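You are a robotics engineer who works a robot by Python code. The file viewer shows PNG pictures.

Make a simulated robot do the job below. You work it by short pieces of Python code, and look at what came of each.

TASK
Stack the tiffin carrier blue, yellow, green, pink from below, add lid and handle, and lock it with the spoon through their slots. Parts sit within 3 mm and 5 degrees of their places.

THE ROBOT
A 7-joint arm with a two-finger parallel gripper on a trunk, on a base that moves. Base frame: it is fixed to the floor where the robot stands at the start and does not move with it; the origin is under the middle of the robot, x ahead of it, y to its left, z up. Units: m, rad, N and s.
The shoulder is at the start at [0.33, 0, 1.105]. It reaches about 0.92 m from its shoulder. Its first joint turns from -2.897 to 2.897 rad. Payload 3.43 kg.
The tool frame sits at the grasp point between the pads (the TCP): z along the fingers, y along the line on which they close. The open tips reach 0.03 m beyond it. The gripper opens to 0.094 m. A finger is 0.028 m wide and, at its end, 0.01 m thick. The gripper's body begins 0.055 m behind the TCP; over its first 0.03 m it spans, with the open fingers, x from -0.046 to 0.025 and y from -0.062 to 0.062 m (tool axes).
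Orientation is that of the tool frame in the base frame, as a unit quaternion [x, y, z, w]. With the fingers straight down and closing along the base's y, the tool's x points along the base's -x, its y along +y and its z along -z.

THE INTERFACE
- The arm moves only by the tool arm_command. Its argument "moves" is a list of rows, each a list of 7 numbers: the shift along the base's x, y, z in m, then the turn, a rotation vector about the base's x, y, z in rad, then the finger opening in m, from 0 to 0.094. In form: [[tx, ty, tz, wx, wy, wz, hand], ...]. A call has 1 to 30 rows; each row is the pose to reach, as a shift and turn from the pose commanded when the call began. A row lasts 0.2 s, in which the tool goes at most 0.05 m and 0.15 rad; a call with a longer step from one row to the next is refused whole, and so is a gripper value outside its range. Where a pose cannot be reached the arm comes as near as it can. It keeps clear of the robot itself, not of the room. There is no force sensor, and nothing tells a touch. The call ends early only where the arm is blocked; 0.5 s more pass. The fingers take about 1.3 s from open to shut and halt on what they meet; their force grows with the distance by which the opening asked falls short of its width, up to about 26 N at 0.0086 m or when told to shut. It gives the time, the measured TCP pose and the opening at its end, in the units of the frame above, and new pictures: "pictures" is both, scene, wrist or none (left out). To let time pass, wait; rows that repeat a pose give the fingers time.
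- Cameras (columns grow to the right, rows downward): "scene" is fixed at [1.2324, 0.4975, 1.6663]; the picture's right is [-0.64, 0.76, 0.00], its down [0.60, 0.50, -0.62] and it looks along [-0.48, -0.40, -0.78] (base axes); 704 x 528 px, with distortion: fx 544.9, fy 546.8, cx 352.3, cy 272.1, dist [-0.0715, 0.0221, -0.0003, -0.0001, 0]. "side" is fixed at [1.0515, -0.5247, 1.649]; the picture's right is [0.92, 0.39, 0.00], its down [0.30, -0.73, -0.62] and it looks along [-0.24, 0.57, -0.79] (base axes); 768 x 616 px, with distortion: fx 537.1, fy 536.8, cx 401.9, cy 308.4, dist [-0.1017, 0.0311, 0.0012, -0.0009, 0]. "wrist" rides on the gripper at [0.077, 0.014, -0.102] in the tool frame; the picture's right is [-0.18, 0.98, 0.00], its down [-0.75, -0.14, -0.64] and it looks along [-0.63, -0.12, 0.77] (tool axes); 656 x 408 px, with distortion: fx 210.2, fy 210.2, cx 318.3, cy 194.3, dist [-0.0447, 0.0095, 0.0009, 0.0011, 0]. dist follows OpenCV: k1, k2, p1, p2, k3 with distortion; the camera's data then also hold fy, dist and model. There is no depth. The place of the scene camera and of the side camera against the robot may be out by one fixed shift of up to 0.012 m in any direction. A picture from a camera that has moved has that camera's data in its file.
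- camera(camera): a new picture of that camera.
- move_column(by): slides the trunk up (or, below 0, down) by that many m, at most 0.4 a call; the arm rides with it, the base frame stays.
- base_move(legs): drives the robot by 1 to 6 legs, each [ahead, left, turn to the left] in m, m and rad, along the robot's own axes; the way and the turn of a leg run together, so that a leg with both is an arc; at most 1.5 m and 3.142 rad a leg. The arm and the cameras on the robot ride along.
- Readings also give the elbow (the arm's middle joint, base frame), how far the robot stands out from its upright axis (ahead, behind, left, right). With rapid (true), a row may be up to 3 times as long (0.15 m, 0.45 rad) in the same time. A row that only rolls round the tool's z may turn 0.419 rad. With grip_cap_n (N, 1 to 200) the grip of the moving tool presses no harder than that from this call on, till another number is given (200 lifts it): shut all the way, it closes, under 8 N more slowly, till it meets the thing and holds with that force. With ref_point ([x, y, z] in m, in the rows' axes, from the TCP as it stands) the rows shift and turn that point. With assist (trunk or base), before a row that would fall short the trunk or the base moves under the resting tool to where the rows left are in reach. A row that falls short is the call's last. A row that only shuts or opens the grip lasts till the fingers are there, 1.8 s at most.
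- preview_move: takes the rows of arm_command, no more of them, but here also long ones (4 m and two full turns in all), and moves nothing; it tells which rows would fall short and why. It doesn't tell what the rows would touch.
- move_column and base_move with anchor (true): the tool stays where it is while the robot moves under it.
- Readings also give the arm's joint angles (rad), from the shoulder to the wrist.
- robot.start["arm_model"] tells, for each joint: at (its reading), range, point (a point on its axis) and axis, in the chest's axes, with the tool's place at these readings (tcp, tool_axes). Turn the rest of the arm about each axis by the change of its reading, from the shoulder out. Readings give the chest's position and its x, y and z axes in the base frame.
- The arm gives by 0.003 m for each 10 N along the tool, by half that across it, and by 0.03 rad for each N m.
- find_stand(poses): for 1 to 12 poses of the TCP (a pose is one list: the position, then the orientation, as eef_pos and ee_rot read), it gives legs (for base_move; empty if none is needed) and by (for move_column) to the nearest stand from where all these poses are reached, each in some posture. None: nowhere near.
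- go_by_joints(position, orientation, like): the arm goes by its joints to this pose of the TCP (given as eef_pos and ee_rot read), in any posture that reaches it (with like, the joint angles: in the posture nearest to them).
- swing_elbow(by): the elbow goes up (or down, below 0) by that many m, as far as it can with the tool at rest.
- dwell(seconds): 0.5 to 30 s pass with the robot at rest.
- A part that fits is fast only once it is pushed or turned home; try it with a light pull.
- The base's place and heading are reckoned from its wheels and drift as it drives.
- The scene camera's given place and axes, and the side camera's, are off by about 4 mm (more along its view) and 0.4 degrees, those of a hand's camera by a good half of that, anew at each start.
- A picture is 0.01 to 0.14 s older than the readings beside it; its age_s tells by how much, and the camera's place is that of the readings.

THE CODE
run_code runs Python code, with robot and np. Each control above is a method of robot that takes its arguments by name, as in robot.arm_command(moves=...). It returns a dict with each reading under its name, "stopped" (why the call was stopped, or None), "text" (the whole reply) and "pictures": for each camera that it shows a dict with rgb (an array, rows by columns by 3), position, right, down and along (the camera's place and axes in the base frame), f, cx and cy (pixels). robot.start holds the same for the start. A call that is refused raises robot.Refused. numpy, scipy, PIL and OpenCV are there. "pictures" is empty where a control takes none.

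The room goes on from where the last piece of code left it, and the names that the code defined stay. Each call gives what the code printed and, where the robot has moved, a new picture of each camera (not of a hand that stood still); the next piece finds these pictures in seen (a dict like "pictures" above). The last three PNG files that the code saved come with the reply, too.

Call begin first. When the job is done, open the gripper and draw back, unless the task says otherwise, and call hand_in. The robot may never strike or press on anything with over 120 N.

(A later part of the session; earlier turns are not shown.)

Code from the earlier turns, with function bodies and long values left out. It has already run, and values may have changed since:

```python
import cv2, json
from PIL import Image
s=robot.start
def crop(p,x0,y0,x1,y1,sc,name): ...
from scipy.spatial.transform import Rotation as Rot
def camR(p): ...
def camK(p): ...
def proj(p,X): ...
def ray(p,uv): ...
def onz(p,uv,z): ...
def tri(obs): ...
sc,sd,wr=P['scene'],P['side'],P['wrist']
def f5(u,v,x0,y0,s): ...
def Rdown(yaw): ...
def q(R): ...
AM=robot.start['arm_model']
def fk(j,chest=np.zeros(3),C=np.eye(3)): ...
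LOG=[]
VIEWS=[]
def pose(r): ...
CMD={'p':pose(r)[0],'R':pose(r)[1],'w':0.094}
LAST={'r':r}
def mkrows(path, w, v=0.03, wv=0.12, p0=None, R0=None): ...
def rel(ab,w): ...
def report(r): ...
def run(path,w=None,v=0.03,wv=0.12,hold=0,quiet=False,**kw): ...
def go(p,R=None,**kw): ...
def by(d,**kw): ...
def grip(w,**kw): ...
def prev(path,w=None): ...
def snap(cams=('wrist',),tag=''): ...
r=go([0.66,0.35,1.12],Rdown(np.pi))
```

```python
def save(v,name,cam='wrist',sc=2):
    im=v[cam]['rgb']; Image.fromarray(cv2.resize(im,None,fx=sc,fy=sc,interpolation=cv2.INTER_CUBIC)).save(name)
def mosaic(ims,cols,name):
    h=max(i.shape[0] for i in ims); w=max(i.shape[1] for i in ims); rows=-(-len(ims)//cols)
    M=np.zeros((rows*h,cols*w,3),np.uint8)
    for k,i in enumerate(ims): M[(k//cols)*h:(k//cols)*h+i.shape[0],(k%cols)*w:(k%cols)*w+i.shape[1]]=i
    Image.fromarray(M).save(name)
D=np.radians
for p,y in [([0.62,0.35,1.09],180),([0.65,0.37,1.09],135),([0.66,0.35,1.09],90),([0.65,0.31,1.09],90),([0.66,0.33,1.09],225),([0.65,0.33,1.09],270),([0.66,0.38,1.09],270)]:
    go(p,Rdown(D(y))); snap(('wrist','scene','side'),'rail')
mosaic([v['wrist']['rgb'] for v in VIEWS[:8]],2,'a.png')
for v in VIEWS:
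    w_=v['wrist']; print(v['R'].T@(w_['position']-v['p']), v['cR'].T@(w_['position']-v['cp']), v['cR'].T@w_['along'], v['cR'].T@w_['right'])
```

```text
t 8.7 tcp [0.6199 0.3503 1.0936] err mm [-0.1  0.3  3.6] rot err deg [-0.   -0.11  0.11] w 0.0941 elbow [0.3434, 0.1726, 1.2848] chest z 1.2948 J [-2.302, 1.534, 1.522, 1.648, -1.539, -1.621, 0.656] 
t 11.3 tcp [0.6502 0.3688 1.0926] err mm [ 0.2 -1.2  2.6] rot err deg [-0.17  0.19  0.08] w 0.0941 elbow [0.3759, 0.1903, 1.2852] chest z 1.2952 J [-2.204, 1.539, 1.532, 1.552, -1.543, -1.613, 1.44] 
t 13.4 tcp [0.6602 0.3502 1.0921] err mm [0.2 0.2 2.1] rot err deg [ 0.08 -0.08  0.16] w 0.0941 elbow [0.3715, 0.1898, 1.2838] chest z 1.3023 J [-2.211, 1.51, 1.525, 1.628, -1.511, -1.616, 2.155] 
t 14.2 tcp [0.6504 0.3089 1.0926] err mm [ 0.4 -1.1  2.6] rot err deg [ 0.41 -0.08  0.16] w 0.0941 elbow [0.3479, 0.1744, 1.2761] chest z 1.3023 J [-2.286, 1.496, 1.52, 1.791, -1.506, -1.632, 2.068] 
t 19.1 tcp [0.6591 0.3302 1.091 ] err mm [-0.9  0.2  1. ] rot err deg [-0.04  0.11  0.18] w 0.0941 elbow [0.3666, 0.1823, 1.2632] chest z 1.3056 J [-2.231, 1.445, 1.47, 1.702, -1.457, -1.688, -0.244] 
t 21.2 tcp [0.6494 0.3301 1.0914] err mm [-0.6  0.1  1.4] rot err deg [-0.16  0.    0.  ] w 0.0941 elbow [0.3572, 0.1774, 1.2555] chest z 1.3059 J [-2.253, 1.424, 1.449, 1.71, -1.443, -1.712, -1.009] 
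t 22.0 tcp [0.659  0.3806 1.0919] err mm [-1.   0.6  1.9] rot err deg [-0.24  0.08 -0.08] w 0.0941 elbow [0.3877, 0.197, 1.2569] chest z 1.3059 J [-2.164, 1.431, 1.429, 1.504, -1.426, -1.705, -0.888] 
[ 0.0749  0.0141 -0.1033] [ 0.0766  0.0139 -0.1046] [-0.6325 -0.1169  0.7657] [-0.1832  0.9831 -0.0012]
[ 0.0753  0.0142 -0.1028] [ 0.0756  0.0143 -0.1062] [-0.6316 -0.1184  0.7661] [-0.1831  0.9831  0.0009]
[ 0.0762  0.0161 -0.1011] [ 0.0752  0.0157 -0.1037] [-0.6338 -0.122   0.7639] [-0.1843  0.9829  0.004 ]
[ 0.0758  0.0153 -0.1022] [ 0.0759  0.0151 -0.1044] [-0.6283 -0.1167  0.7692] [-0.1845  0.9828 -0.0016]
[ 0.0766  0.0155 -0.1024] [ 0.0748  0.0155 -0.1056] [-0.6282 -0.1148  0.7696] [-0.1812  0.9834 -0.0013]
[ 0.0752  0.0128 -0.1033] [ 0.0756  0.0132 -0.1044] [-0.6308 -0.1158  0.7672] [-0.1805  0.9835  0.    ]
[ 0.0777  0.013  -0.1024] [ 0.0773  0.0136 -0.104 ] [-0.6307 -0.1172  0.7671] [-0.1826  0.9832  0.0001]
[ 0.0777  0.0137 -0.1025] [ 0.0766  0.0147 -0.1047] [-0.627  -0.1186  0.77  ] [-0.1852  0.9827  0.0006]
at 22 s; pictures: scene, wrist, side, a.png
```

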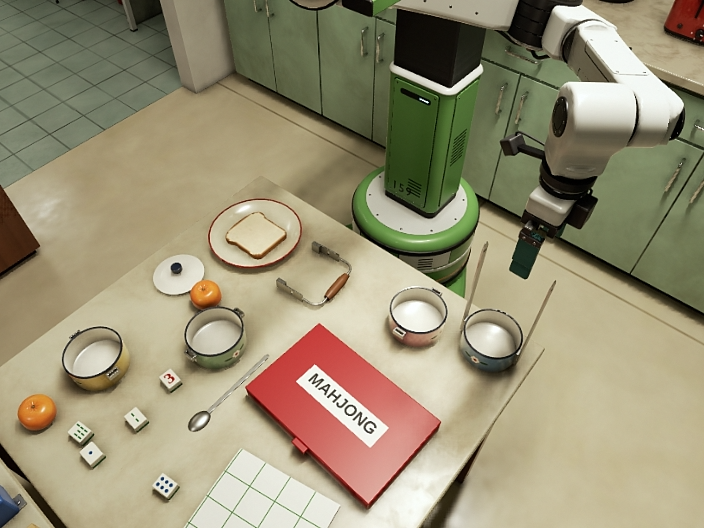

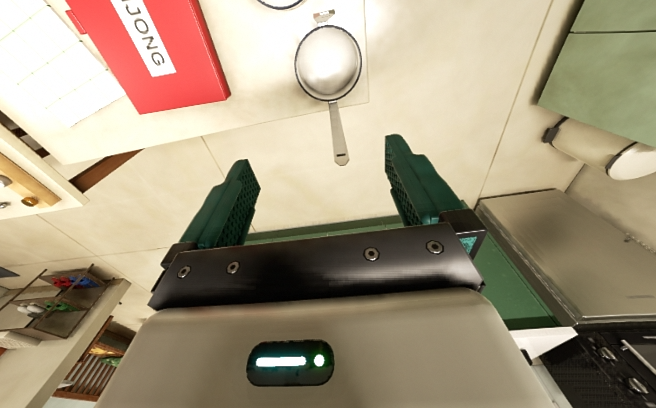

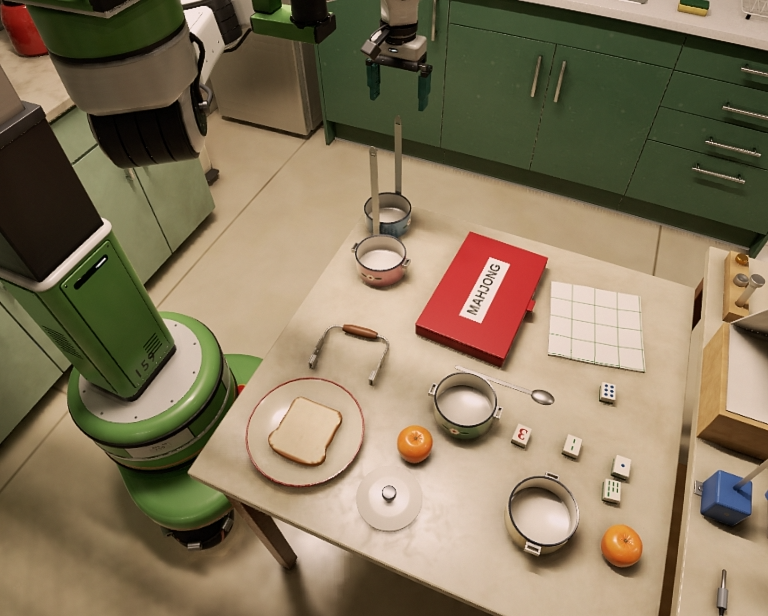

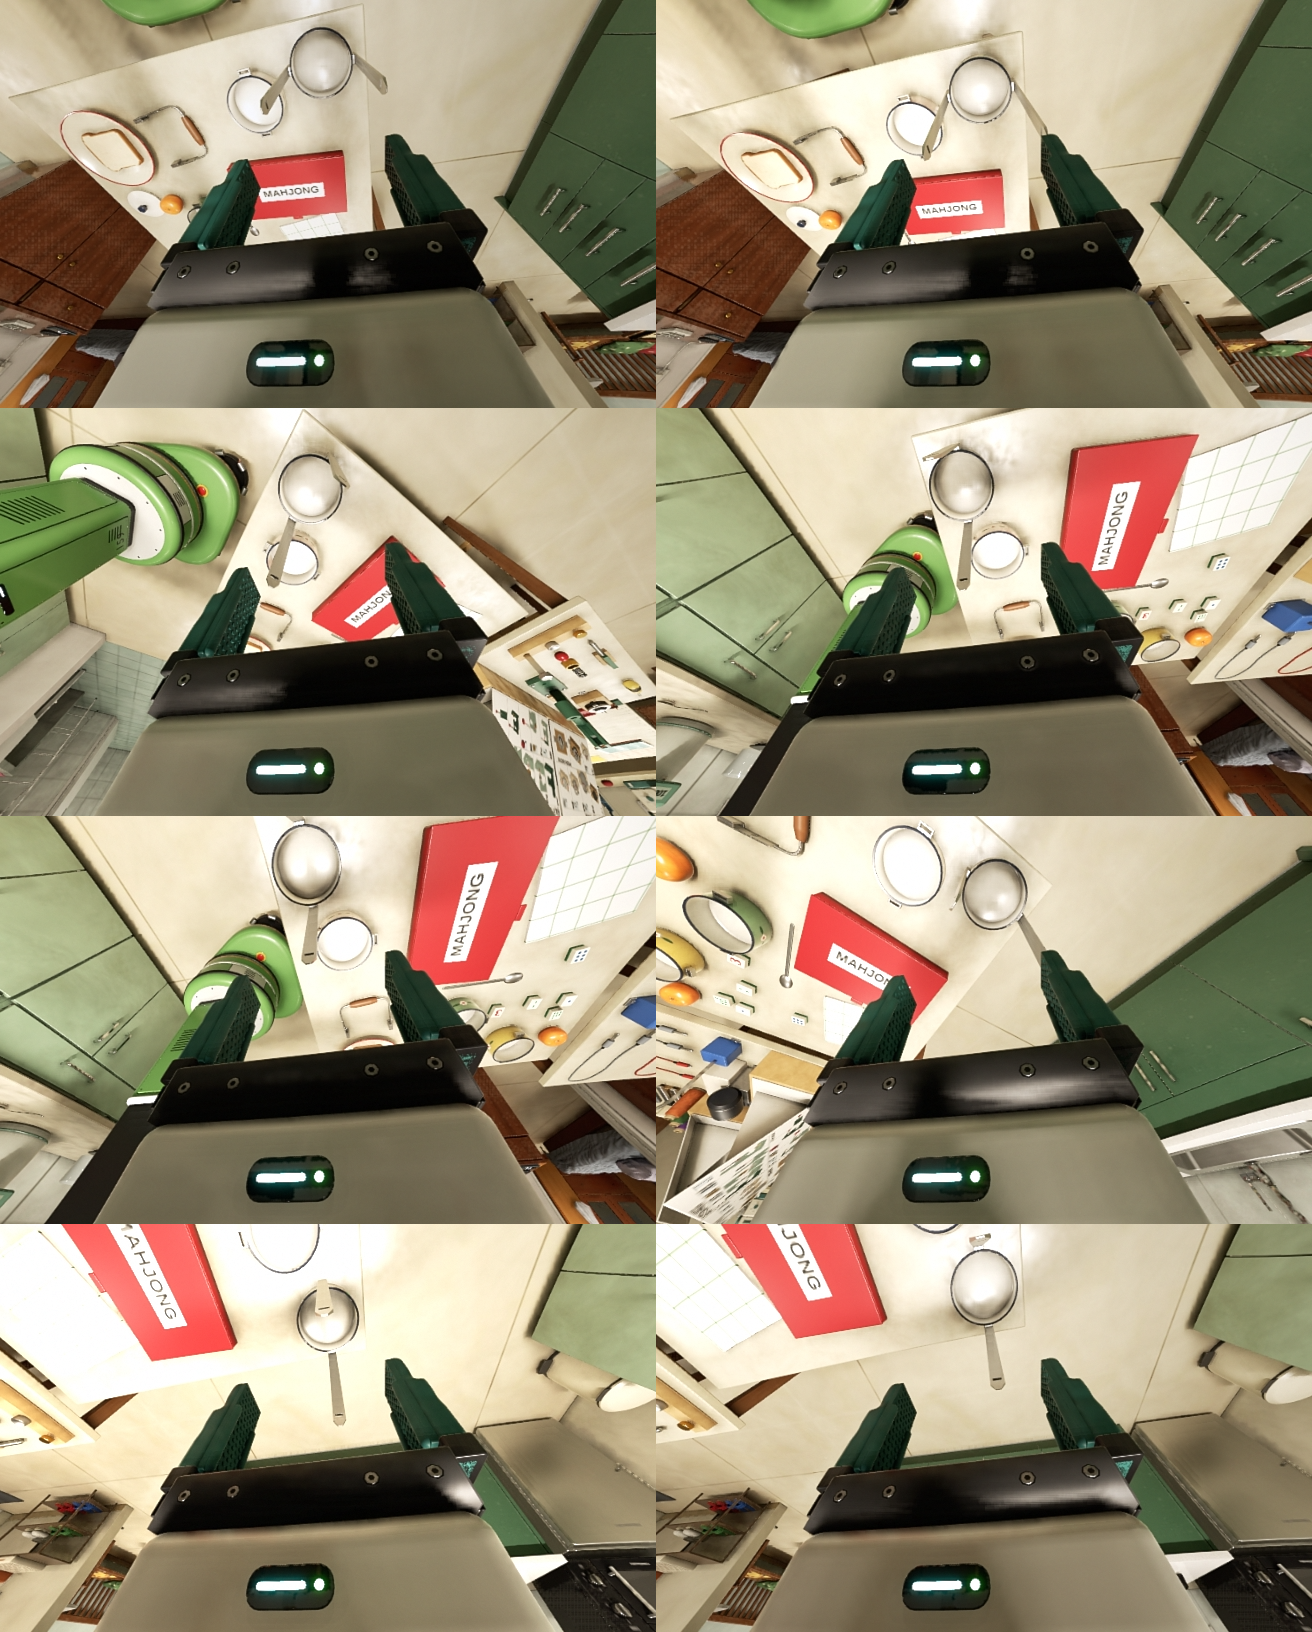

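```python
def patch(p,uv,h=20,sc=8,grid=False):
    im=p['rgb']; u,v=int(round(uv[0])),int(round(uv[1]))
    pad=cv2.copyMakeBorder(im,400,400,400,400,cv2.BORDER_CONSTANT)
    u=int(np.clip(u,-200,im.shape[1]+200)); v=int(np.clip(v,-200,im.shape[0]+200))
    c=pad[400+v-h:400+v+h,400+u-h:400+u+h]
    c=cv2.resize(c,None,fx=sc,fy=sc,interpolation=cv2.INTER_CUBIC)
    cv2.putText(c,'%d,%d'%(u-h,v-h),(2,14),cv2.FONT_HERSHEY_SIMPLEX,0.5,(255,0,255),1)
    return c
A0=np.array([0.65,0.289,1.019]);B0=np.array([0.651,0.411,1.019])
mosaic([patch(v['wrist'],proj(v['wrist'],A0)[0]) for v in VIEWS[:8]]+[patch(v['wrist'],proj(v['wrist'],B0)[0]) for v in VIEWS[:8]],4,'a.png')
```

```text
at 22 s; pictures: a.png
```

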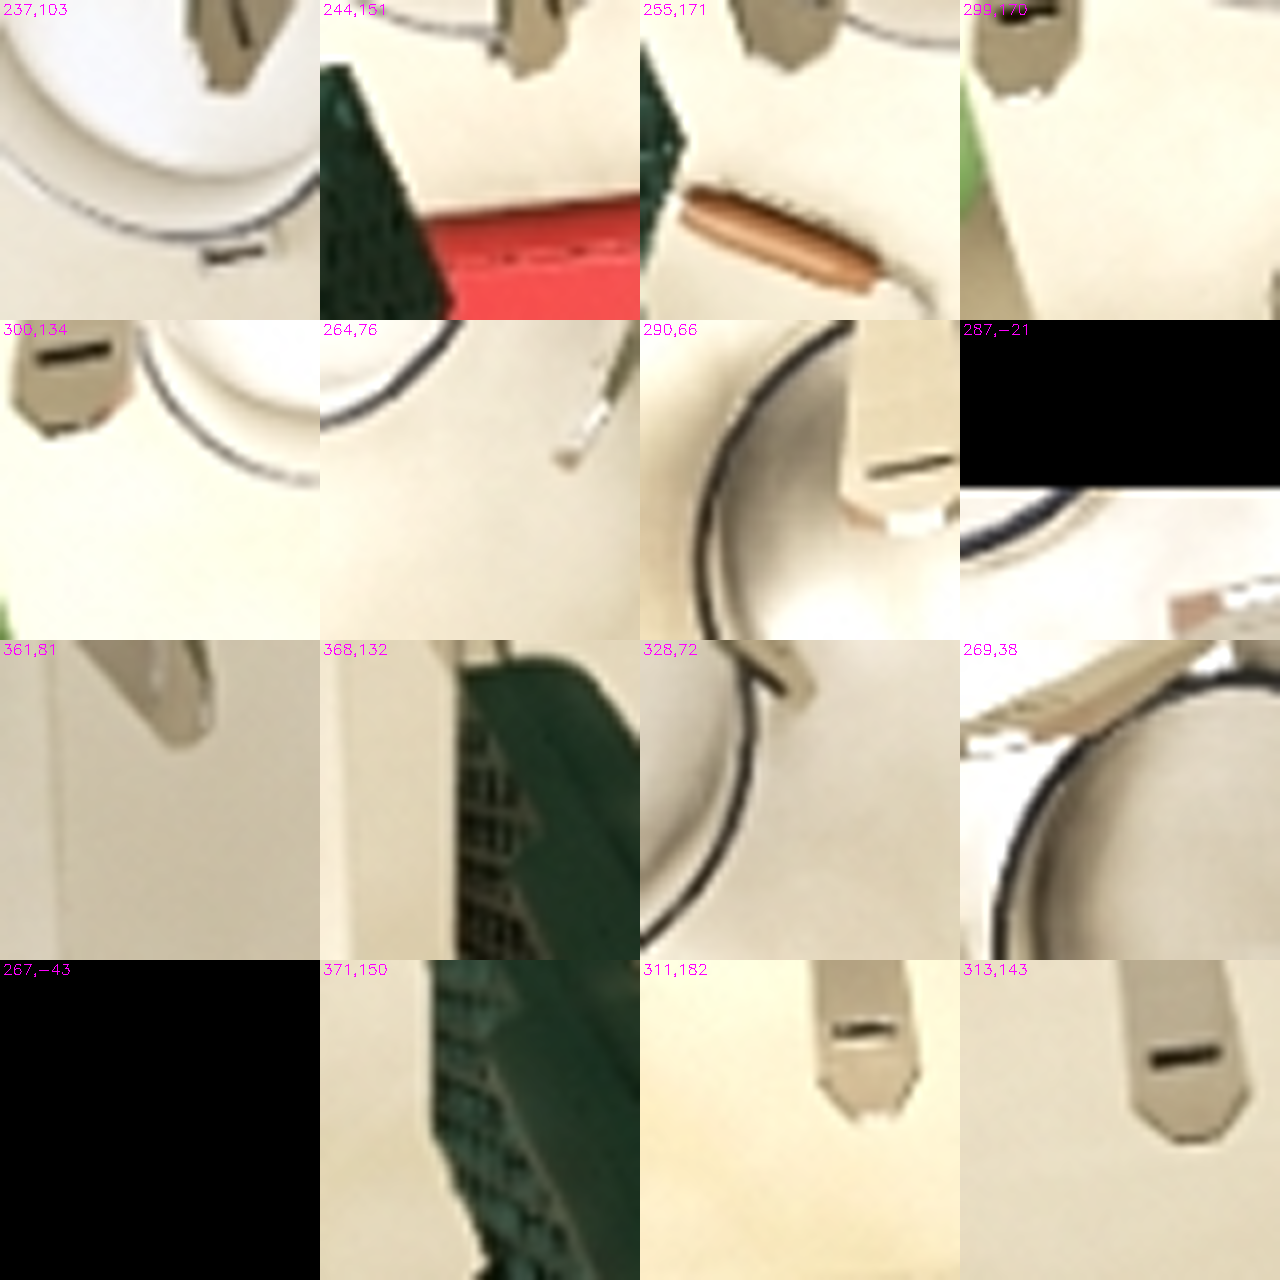

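```python
W=[v['wrist'] for v in VIEWS]
def pp(o,x,y,sc=8,S=320): return (o[0]+((x%S)+.5)/sc-.5,o[1]+((y%S)+.5)/sc-.5)
print('A',tri([(W[0],pp((237,103),225,88)),(W[1],pp((244,151),532,72)),(W[2],pp((255,171),775,62)),(W[3],pp((299,170),1022,97)),(W[4],pp((300,134),70,433)),(W[6],pp((290,66),917,522))]))
print('B',tri([(W[0],pp((361,81),190,738)),(W[6],pp((311,182),877,1118)),(W[7],pp((313,143),1194,1141)),(W[3],pp((269,38),985,745))]))
```

```text
A (array([0.6404, 0.2975, 1.0148]), [array([-2.4, -3.3]), array([-0.1, -0.5]), array([-0.2,  1.5]), array([1.9, 0.6]), array([ 0.3, -2.2]), array([-0.5,  2.6])])
B (array([0.6423, 0.4157, 1.0165]), [array([ 0.8, -3.6]), array([-0.9,  1.6]), array([ 0.6, -0.4]), array([4. , 2.2])])
at 22 s; pictures: none, as the robot has not moved
```

```python
def Rtilt(yaw,ty=0,tx=0):
    # tilt about the tool's own y (ty>0: fingers swing toward the tool's +x, camera looks more downward) and x
    return Rdown(D(yaw))@Rot.from_euler('yx',[D(ty),D(tx)]).as_matrix()
print(Rtilt(180,30)@np.array([-0.63,-0.12,0.77]))
path=[([0.85,0.33,1.09],Rtilt(180)),([0.88,0.25,0.92],Rtilt(180)),([0.92,0.1,0.90],Rtilt(180,20)),([1.0,-0.05,0.90],Rtilt(180)),([1.10,-0.195,0.90],Rtilt(180)),([1.10,-0.195,0.80],Rtilt(90))]
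prev(path)
r=run(path[:2]); snap(('wrist','scene','side'),'cal')
```

```text
[ 0.1606 -0.12   -0.9818]
every row is in reach
t 27.5 tcp [0.8799 0.2499 0.9209] err mm [-0.1 -0.1  0.9] rot err deg [0.   0.23 0.11] w 0.0941 elbow [0.5514, 0.2251, 1.1789] chest z 1.3049 J [-1.696, 1.236, 1.67, 1.489, -1.241, -1.452, 0.171]
at 27 s; pictures: scene, wrist, side
```

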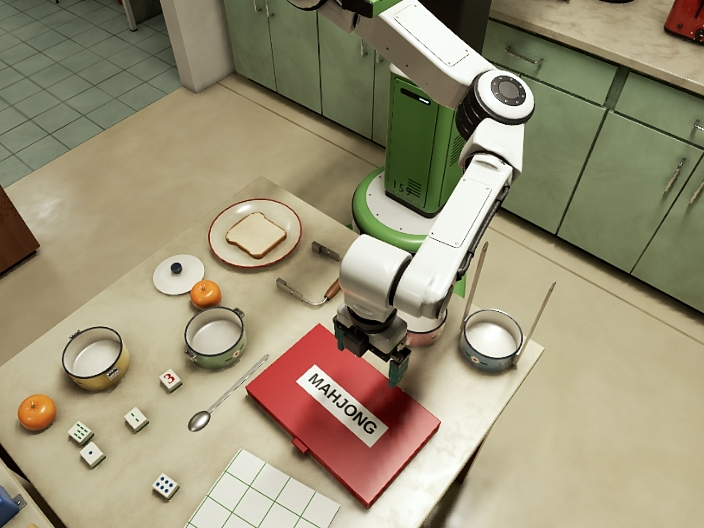

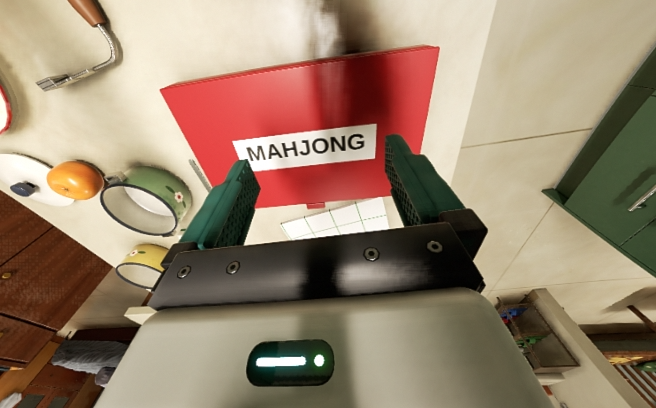

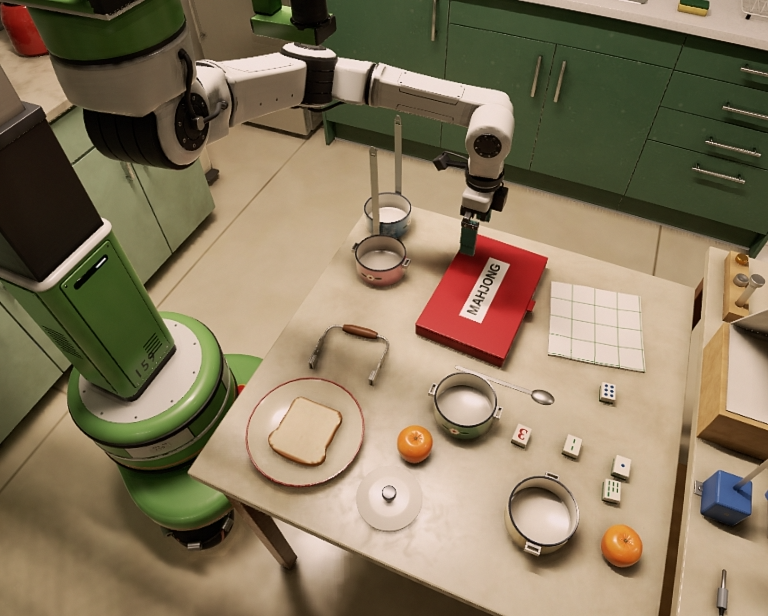

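```python
RAILS=[np.array([0.6404,0.2975,1.016]),np.array([0.6423,0.4157,1.016])]
def clearance(r):
    pts,_=fk(r['joint angles'],np.array(r['chest position']))
    segs=[pts[1],pts[3],pts[4],pts[5]]
    S=np.concatenate([np.linspace(segs[i],segs[i+1],20) for i in range(3)])
    Q=np.concatenate([np.linspace(a,[a[0],a[1],0.75],20) for a in RAILS])
    return np.min(np.linalg.norm(S[:,None]-Q[None],axis=2))
_rep=report
def report(r):
    p,R=pose(r)
    print('t',r['clock'],'tcp',p,'err',np.round((p-CMD['p'])*1e3,1),np.round(np.degrees(Rot.from_matrix(R@CMD['R'].T).as_rotvec()),2),'w',r['width'],'elb',np.round(r['elbow'],2),'chz',r['chest position'][2],'J',np.round(r['joint angles'],2),'clr %.3f'%clearance(r),('STOP '+str(r['stopped'])) if r['stopped'] else '')
n0=len(VIEWS)
tour=[([0.90,0.10,0.92],(180,0,0)),([0.95,-0.04,0.90],(180,0,0)),([0.96,-0.05,0.88],(180,25,0)),([0.97,-0.05,0.88],(135,0,0)),([0.97,-0.05,0.88],(90,0,0)),([0.97,-0.04,0.88],(90,25,0)),([0.97,-0.05,0.88],(90,-20,0)),([0.97,-0.05,0.89],(90,0,22)),([0.97,-0.05,0.89],(90,0,-22))]
for p,a in tour:
    go(p,Rtilt(*a)); snap(('wrist','scene','side'),'cal')
mosaic([v['wrist']['rgb'] for v in VIEWS[n0:]],3,'a.png')
```

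```text
t 29.5 tcp [0.9002 0.0989 0.9209] err [ 0.2 -1.1  0.9] [0.11 0.23 0.11] w 0.0941 elb [0.59 0.21 1.15] chz 1.3046 J [-1.6   1.17  1.73  1.82 -1.15 -1.53 -0.26] clr 0.152 
t 31.3 tcp [ 0.9487 -0.0401  0.9015] err [-1.3 -0.1  1.5] [0.11 0.23 0.11] w 0.0941 elb [0.69 0.17 1.12] chz 1.3044 J [-1.27  1.07  1.7   1.82 -1.05 -1.58 -0.59] clr 0.176 
t 32.8 tcp [ 0.9604 -0.0495  0.8819] err [0.4 0.5 1.9] [-0.09  0.07  0.14] w 0.0941 elb [0.77 0.12 1.13] chz 1.3046 J [-0.99  1.08  1.67  1.39 -1.3  -1.79 -0.47] clr 0.246 
t 35.3 tcp [ 0.9702 -0.05    0.8819] err [0.2 0.  1.9] [-0.21  0.09 -0.18] w 0.0941 elb [0.73 0.16 1.15] chz 1.3044 J [-1.18  1.15  1.78  1.73 -1.12 -1.44  0.16] clr 0.202 
t 37.4 tcp [ 0.97   -0.0499  0.883 ] err [0.  0.1 3. ] [-0.16 -0.32 -0.  ] w 0.0941 elb [0.74 0.17 1.17] chz 1.3032 J [-1.14  1.25  1.87  1.72 -1.2  -1.34  0.89] clr 0.227 
t 38.8 tcp [ 0.9693 -0.041   0.8824] err [-0.7 -1.   2.4] [-0.09 -0.06 -0.1 ] w 0.0941 elb [0.81 0.13 1.21] chz 1.3051 J [-0.9   1.34  1.96  1.73 -1.   -1.59  0.6 ] clr 0.305 
t 41.4 tcp [ 0.9702 -0.0499  0.8813] err [0.2 0.1 1.3] [ 0.05 -0.09 -0.07] w 0.0941 elb [0.69 0.18 1.14] chz 1.3056 J [-1.29  1.14  1.83  1.62 -1.45 -1.22  1.23] clr 0.178 
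t 43.2 tcp [ 0.9691 -0.0494  0.8926] err [-0.9  0.6  2.6] [ 0.03 -0.08 -0.25] w 0.0941 elb [0.79 0.14 1.19] chz 1.3056 J [-0.96  1.27  1.87  1.42 -1.5  -1.58  1.05] clr 0.279 
t 45.3 tcp [ 0.9704 -0.0498  0.891 ] err [0.4 0.2 1. ] [ 0.27  0.06 -0.11] w 0.0941 elb [0.69 0.2  1.18] chz 1.3048 J [-1.29  1.26  1.94  1.99 -0.83 -1.13  0.67] clr 0.199
at 45 s; pictures: scene, wrist, side, a.png
```

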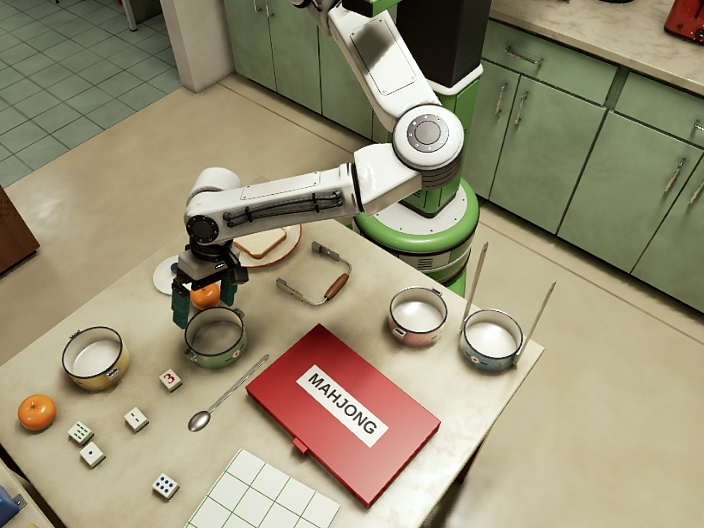

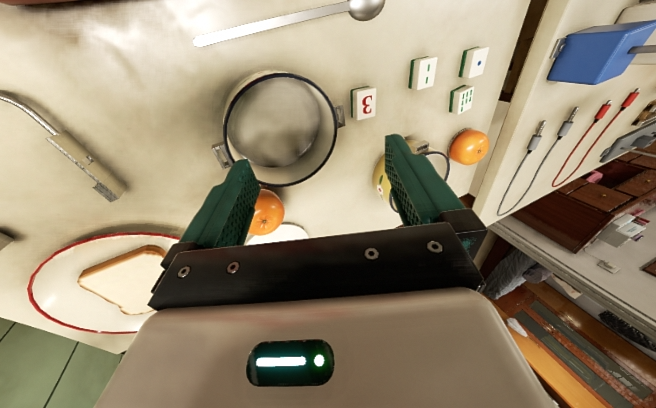

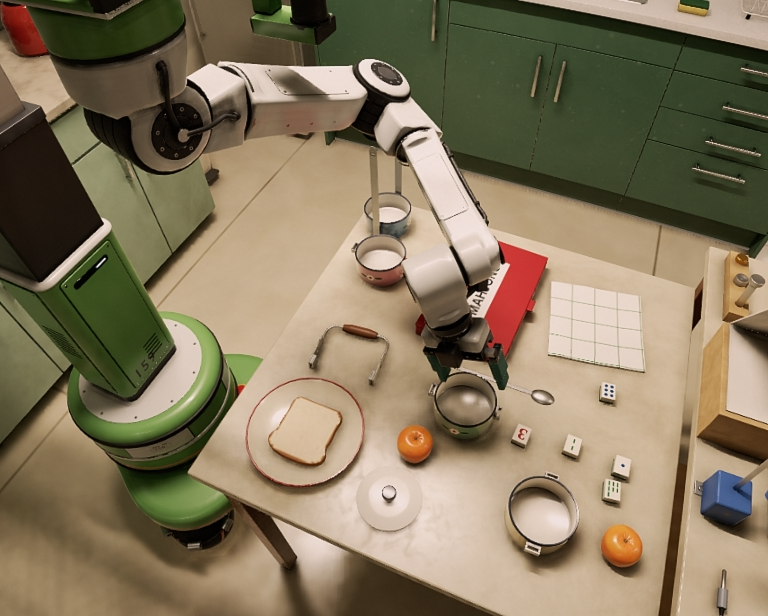

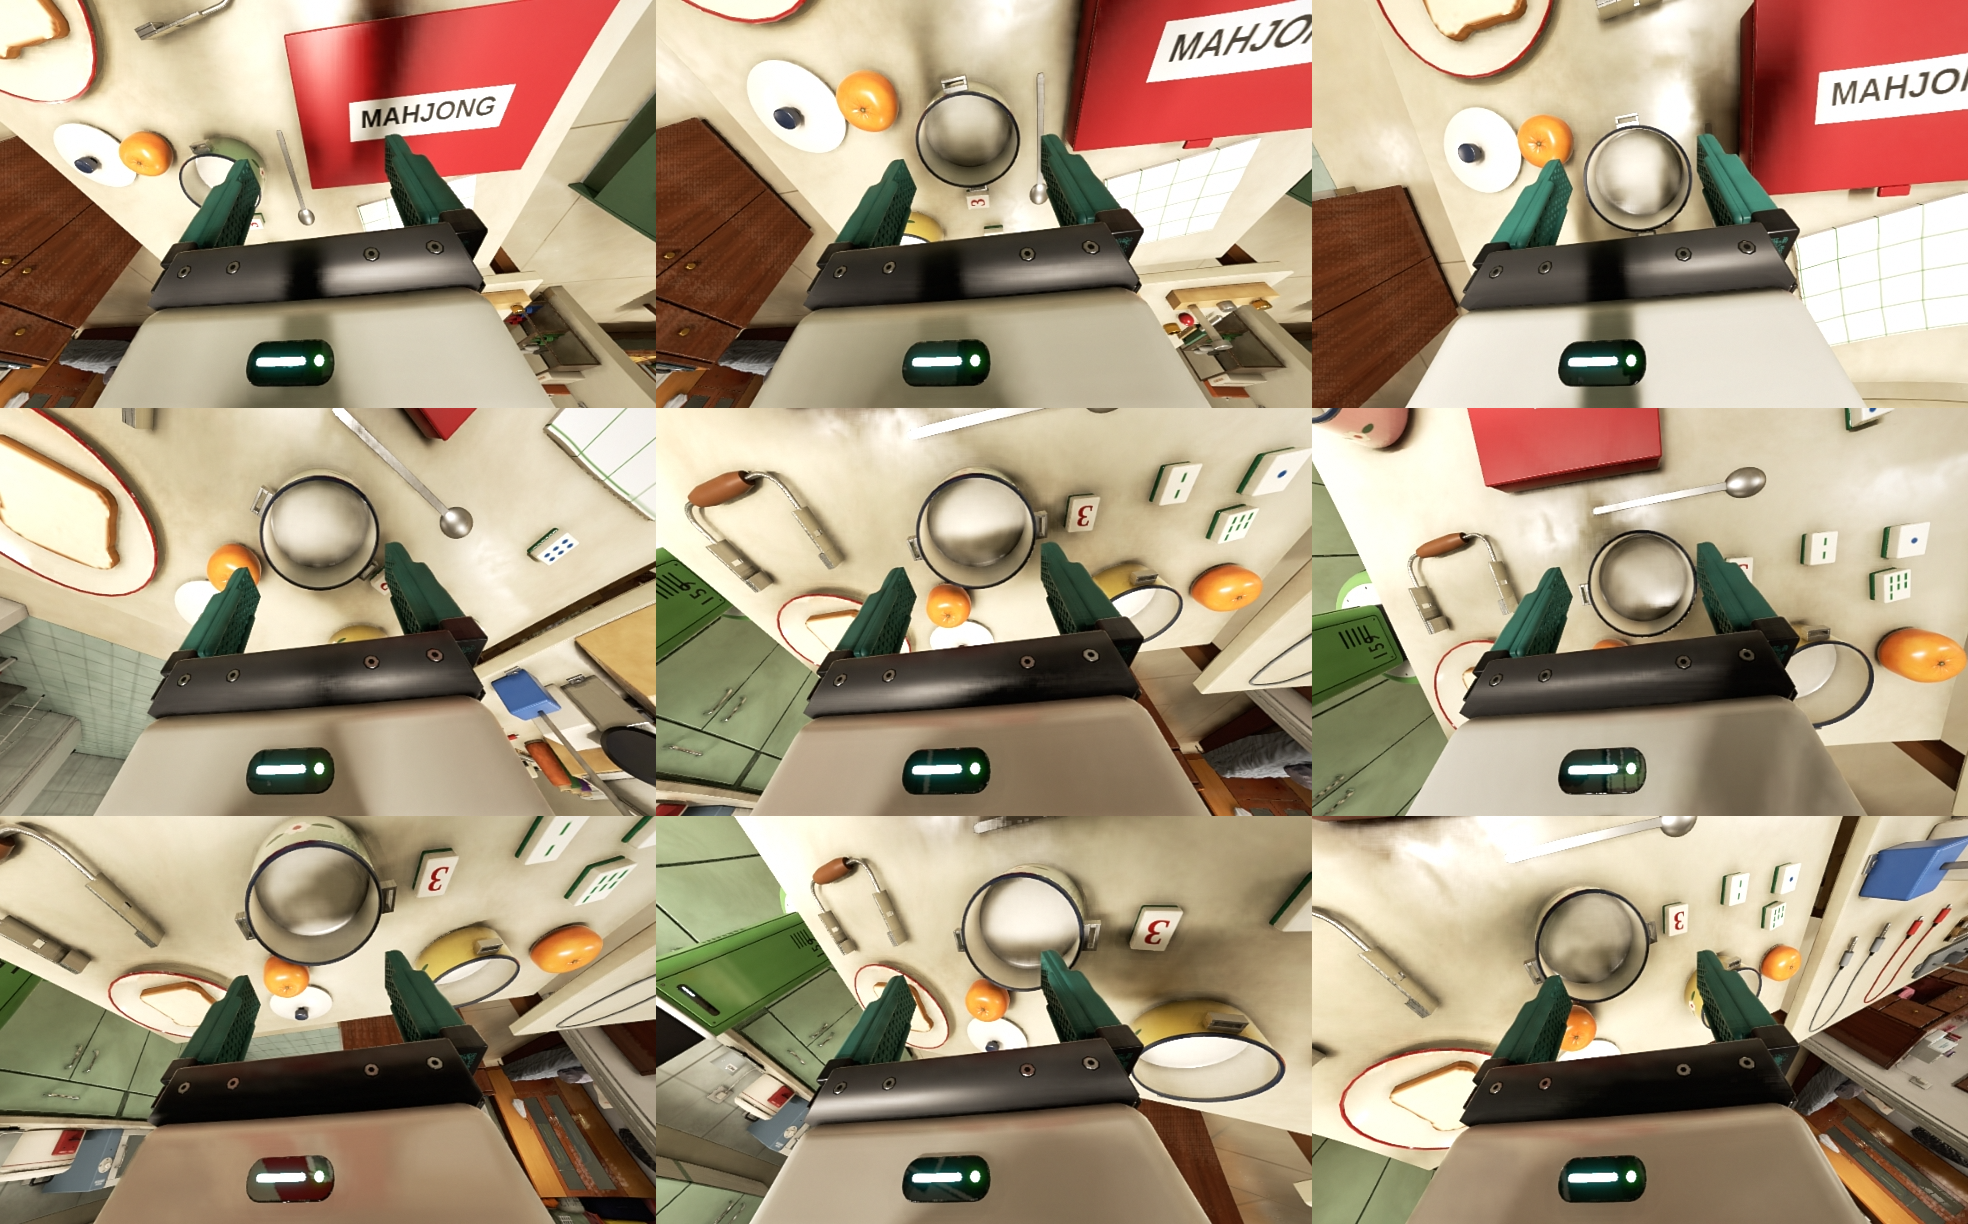

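```python
n0=len(VIEWS)
tour=[([1.12,-0.19,0.88],(90,0,0)),([1.12,-0.19,0.85],(135,10,0)),([1.14,-0.19,0.86],(180,0,0)),([1.05,-0.12,0.90],(180,20,0)),([1.06,0.04,0.85],(180,10,0)),([0.97,-0.05,0.88],(225,0,0)),([0.97,-0.05,0.88],(265,0,0)),([1.0,0.04,0.84],(265,0,0)),([0.91,-0.24,0.86],(180,0,0))]
prev([(p,Rtilt(*a)) for p,a in tour])
for i,(p,a) in enumerate(tour):
    if i==8: go([0.95,-0.05,0.90],Rtilt(200),quiet=True)
    go(p,Rtilt(*a)); snap(('wrist','scene','side'),'cal')
mosaic([v['wrist']['rgb'] for v in VIEWS[n0:]],3,'a.png')
```

```text
every row is in reach
t 47.5 tcp [ 1.1198 -0.1912  0.8806] err [-0.2 -1.2  0.6] [0.08 0.08 0.  ] w 0.0941 elb [0.88 0.02 1.17] chz 1.3048 J [-0.54  1.2   1.63  1.12 -1.25 -1.36  0.95] clr 0.396 
t 49.7 tcp [ 1.1204 -0.1911  0.8507] err [ 0.4 -1.1  0.7] [0.09 0.26 0.28] w 0.0941 elb [ 0.89 -0.03  1.16] chz 1.3047 J [-0.39  1.17  1.61  0.88 -1.24 -1.46  0.24] clr 0.432 
t 52.0 tcp [ 1.1408 -0.1901  0.8618] err [ 0.8 -0.1  1.8] [-0.11 -0.11  0.  ] w 0.0941 elb [ 0.88 -0.01  1.15] chz 1.3055 J [-0.48  1.13  1.52  0.97 -1.18 -1.36 -0.52] clr 0.407 
t 53.9 tcp [ 1.0494 -0.1202  0.9021] err [-0.6 -0.2  2.1] [0.   0.15 0.  ] w 0.0941 elb [0.85 0.06 1.15] chz 1.305 J [-0.69  1.15  1.57  1.14 -1.34 -1.72 -0.48] clr 0.348 
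t 55.9 tcp [1.0584 0.0397 0.8509] err [-1.6 -0.3  0.9] [ 0.11 -0.02 -0.01] w 0.0941 elb [0.79 0.12 1.14] chz 1.3053 J [-0.95  1.13  1.62  1.06 -1.23 -1.49 -0.16] clr 0.264 
t 58.0 tcp [ 0.9679 -0.0503  0.881 ] err [-2.1 -0.3  1. ] [-0.04  0.11  0.03] w 0.0941 elb [0.71 0.15 1.11] chz 1.3056 J [-1.21  1.02  1.68  1.74 -1.01 -1.58 -1.34] clr 0.184 
t 59.9 tcp [ 0.9678 -0.0503  0.8807] err [-2.2 -0.3  0.7] [ 0.   -0.   -0.03] w 0.0941 elb [0.69 0.13 1.08] chz 1.3052 J [-1.24  0.9   1.58  1.75 -0.91 -1.68 -1.96] clr 0.183 
t 61.5 tcp [1.     0.0407 0.8404] err [0.  0.7 0.4] [-0.08  0.08 -0.11] w 0.0941 elb [0.68 0.14 1.08] chz 1.3047 J [-1.27  0.92  1.54  1.48 -0.92 -1.54 -1.69] clr 0.175 
t 66.6 tcp [ 0.9086 -0.2404  0.8622] err [-1.4 -0.4  2.2] [0.11 0.11 0.  ] w 0.0941 elb [0.79 0.07 1.09] chz 1.3048 J [-0.83  0.96  1.78  1.87 -0.93 -1.58 -1.1 ] clr 0.284
at 67 s; pictures: scene, wrist, side, a.png
```

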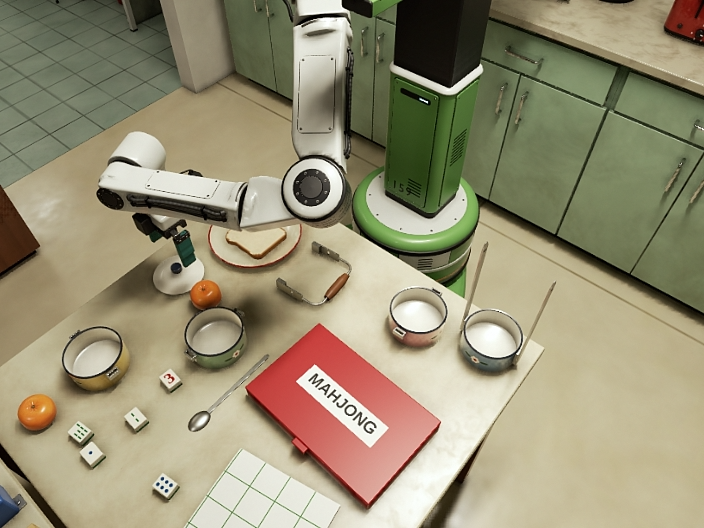

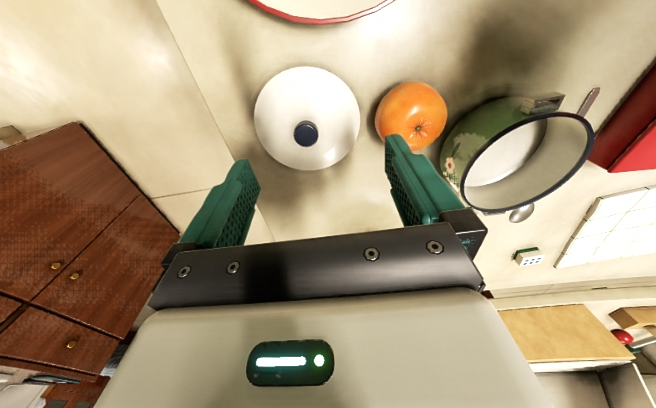

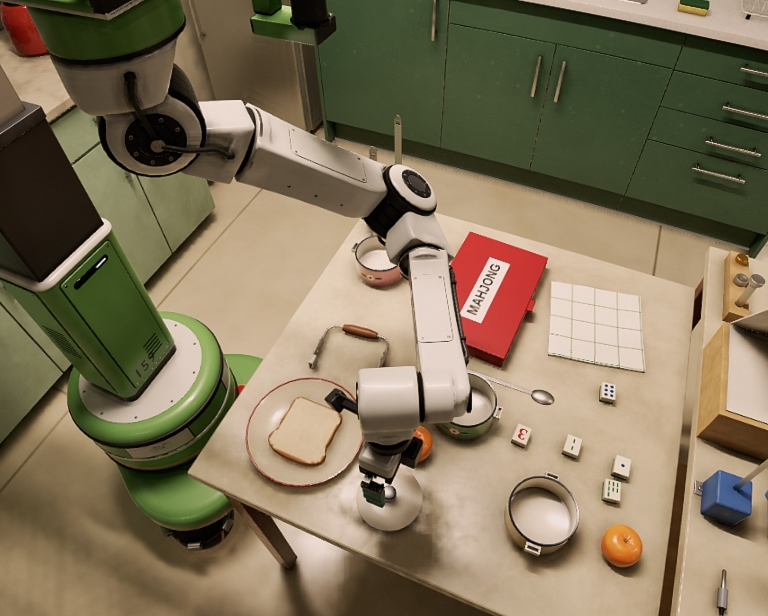

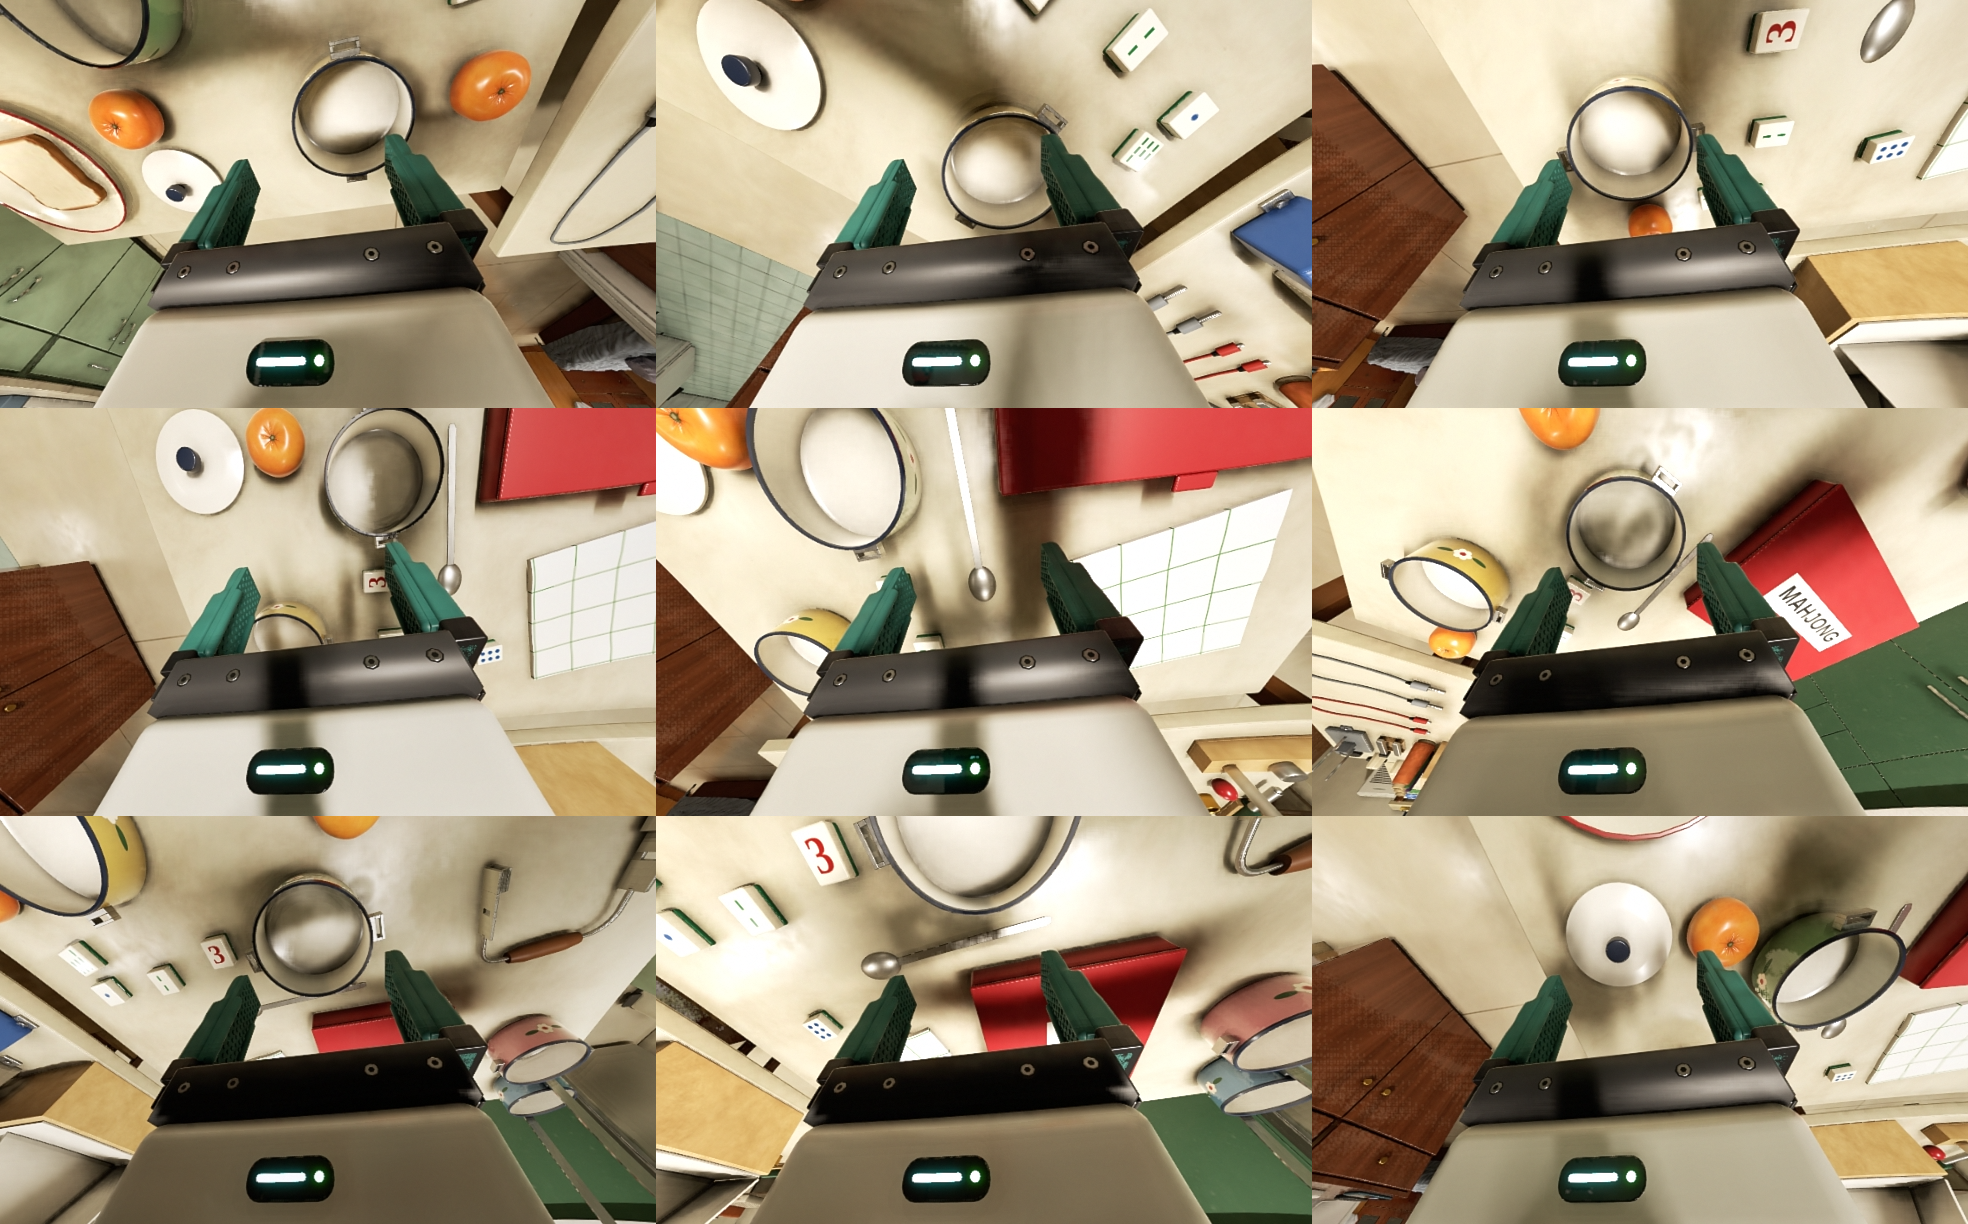

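```python
from scipy.ndimage import map_coordinates, gaussian_filter1d
# nominal hand-eye from the readings
HE_t0=np.mean([v['R'].T@(v['wrist']['position']-v['p']) for v in VIEWS],0)
HE_R0=Rot.from_matrix([v['R'].T@camR(v['wrist']).T for v in VIEWS]).mean().as_matrix()  # camera axes in tool frame (columns)
print(HE_t0,HE_R0)
def toolpose_cam(w):
    R=camR(w).T@HE_R0.T; return w['position']-R@HE_t0, R
dm=np.array([v['p']-v['cp'] for v in VIEWS]); dc=np.array([toolpose_cam(v['wrist'])[0]-v['cp'] for v in VIEWS])
rm=np.array([Rot.from_matrix(v['R']@v['cR'].T).as_rotvec() for v in VIEWS]); rc=np.array([Rot.from_matrix(toolpose_cam(v['wrist'])[1]@v['cR'].T).as_rotvec() for v in VIEWS])
print('meas-cmd',dm.mean(0)*1e3,dm.std(0)*1e3,'cam-cmd',dc.mean(0)*1e3,dc.std(0)*1e3,'meas-cam',(dm-dc).std(0)*1e3)
print('rot',np.degrees(rm.mean(0)),np.degrees(rm.std(0)),np.degrees(rc.mean(0)),np.degrees(rc.std(0)),np.degrees((rm-rc).std(0)))
GM=np.zeros((408,656),np.uint8)
for poly in [[(140,312),(160,258),(180,236),(210,186),(222,178),(232,158),(250,155),(264,186),(256,215),(248,241),(400,224),(382,172),(382,132),(404,132),(416,150),(430,153),(466,205),(490,222),(488,285),(560,408),(90,408)]]:
    cv2.fillPoly(GM,[np.array(poly,np.int32)],1)
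def circ(c,r,n=120,Rm=np.eye(3),a=None):
    a=np.arange(n)*2*np.pi/n if a is None else a
    return np.array(c)+r*np.stack([np.cos(a),np.sin(a),0*a],1)@Rm.T
def darkline(cam,uv,nrm,search,wpx,mask=None,thr=25):
    im=cam['rgb'].astype(np.float32); g=0.55*im[...,0]+0.45*im[...,1]
    out=[]
    for k,(u,n,wp) in enumerate(zip(uv,nrm,wpx)):
        L=search+wp/2+3; t=np.arange(-L,L+.01,0.25); P_=u[None]+t[:,None]*n[None]
        if P_[:,0].min()<1 or P_[:,1].min()<1 or P_[:,0].max()>g.shape[1]-2 or P_[:,1].max()>g.shape[0]-2: continue
        if mask is not None and mask[P_[:,1].astype(int),P_[:,0].astype(int)].any(): continue
        tg=np.array([-n[1],n[0]])
        pr=np.mean([map_coordinates(g,[P_[:,1]+s_*tg[1],P_[:,0]+s_*tg[0]],order=1) for s_ in(-1,0,1)],0)
        m=int(round((wp/2+1.5)/0.25))
        sm=gaussian_filter1d(pr,max(1,wp/0.25/4))
        sc_=np.minimum(pr[:-2*m],pr[2*m:])-sm[m:-m]
        i=int(np.argmax(sc_))+m
        if sc_[i-m]<thr: continue
        lo=pr[i-m//2:i+m//2+1].min(); j=i-m//2+int(np.argmin(pr[i-m//2:i+m//2+1]))
        hl=(lo+pr[max(0,i-m-2):i-m+3].max())/2; hr=(lo+pr[i+m-2:i+m+3].max())/2
        a=j
        while a>0 and pr[a]<hl: a-=1
        b=j
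        while b<len(pr)-1 and pr[b]<hr: b+=1
        if a==0 or b==len(pr)-1 or a==j or b==j: continue
        ta=t[a]+0.25*(pr[a]-hl)/(pr[a]-pr[a+1]); tb=t[b]-0.25*(pr[b]-hr)/(pr[b]-pr[b-1])
        out.append([*(u+n*(ta+tb)/2),tb-ta,wp,k])
    return np.array(out).reshape(-1,5)
def rimpts(cam,c,r,search,Rm=np.eye(3),mask=None,n=120,wid=0.0028):
    X=circ(c,r,n,Rm); dep=(X-cam['position'])@camR(cam)[2]
    if dep.min()<0.02: return np.zeros((0,5))
    cosang=dep/np.linalg.norm(X-cam['position'],axis=1)
    uv=proj(cam,X); tg=np.roll(uv,-1,0)-np.roll(uv,1,0); tg/=np.linalg.norm(tg,axis=1,keepdims=True)
    uv[cosang<0.45]=-1000
    return darkline(cam,uv,np.stack([tg[:,1],-tg[:,0]],1),search,wid*cam['f']/dep,mask)
def circres(cam,uv,c,r,Rm=np.eye(3),d=None):
    # signed distance of each ray from the circle, in pixels
    d=ray(cam,uv) if d is None else d
    dl=d@Rm; ol=(cam['position']-c)@Rm
    t=-ol[2]/dl[:,2]; X=ol+dl*t[:,None]; rho=np.hypot(X[:,0],X[:,1])
    e=np.stack([X[:,0]/rho,X[:,1]/rho,0*rho],1); tg=np.stack([-e[:,1],e[:,0],0*rho],1)
    nn=np.cross(tg,dl); nn/=np.linalg.norm(nn,axis=1,keepdims=True)
    return (rho-r)*np.abs((nn*e).sum(1))/np.abs(t)*cam['f']
TINS={'green':np.array([0.970,-0.048,0.799]),'yellow':np.array([1.148,-0.188,0.799]),'pink':np.array([0.686,0.218,0.80]),'blue':np.array([0.641,0.357,0.80])}
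def draw(cam,pts,sc=2,cols=None,im=None):
    im=cv2.resize(cam['rgb'],None,fx=sc,fy=sc,interpolation=cv2.INTER_CUBIC) if im is None else im
    for k,P_ in enumerate(pts):
        col=[(255,0,255),(0,200,0),(255,0,0),(0,150,255)][k%4]
        for u in P_:
            if np.abs(u[:2]).max()<5000: cv2.circle(im,(int(round((u[0]+.5)*sc-.5)),int(round((u[1]+.5)*sc-.5))),1,col,-1)
    return im
ims=[]
for i in (0,3,10,13,19,23):
    cam=VIEWS[i]['wrist']
    ims.append(draw(cam,[np.concatenate([proj(cam,circ(c,0.053,60)) for c in TINS.values()]),np.concatenate([rimpts(cam,c,0.053,8,mask=GM)[:,:2] for c in TINS.values()])],1.5))
mosaic(ims,2,'a.png')
```

```text
[ 0.0757  0.0144 -0.1026] [[-0.1846 -0.7535 -0.631 ]
 [ 0.9828 -0.1414 -0.1187]
 [ 0.0002 -0.6421  0.7666]]
meas-cmd [-0.4444 -0.1852  1.6407] [0.8252 0.5707 0.8066] cam-cmd [ 0.4895 -0.5816  1.6108] [0.7313 0.7634 0.8691] meas-cam [0.5959 0.856  0.6129]
rot [0.0023 0.0415 0.0245] [0.1411 0.1327 0.1181] [0.0073 0.0508 0.0266] [0.1396 0.1171 0.1211] [0.0788 0.0932 0.0659]
at 67 s; pictures: a.png
```

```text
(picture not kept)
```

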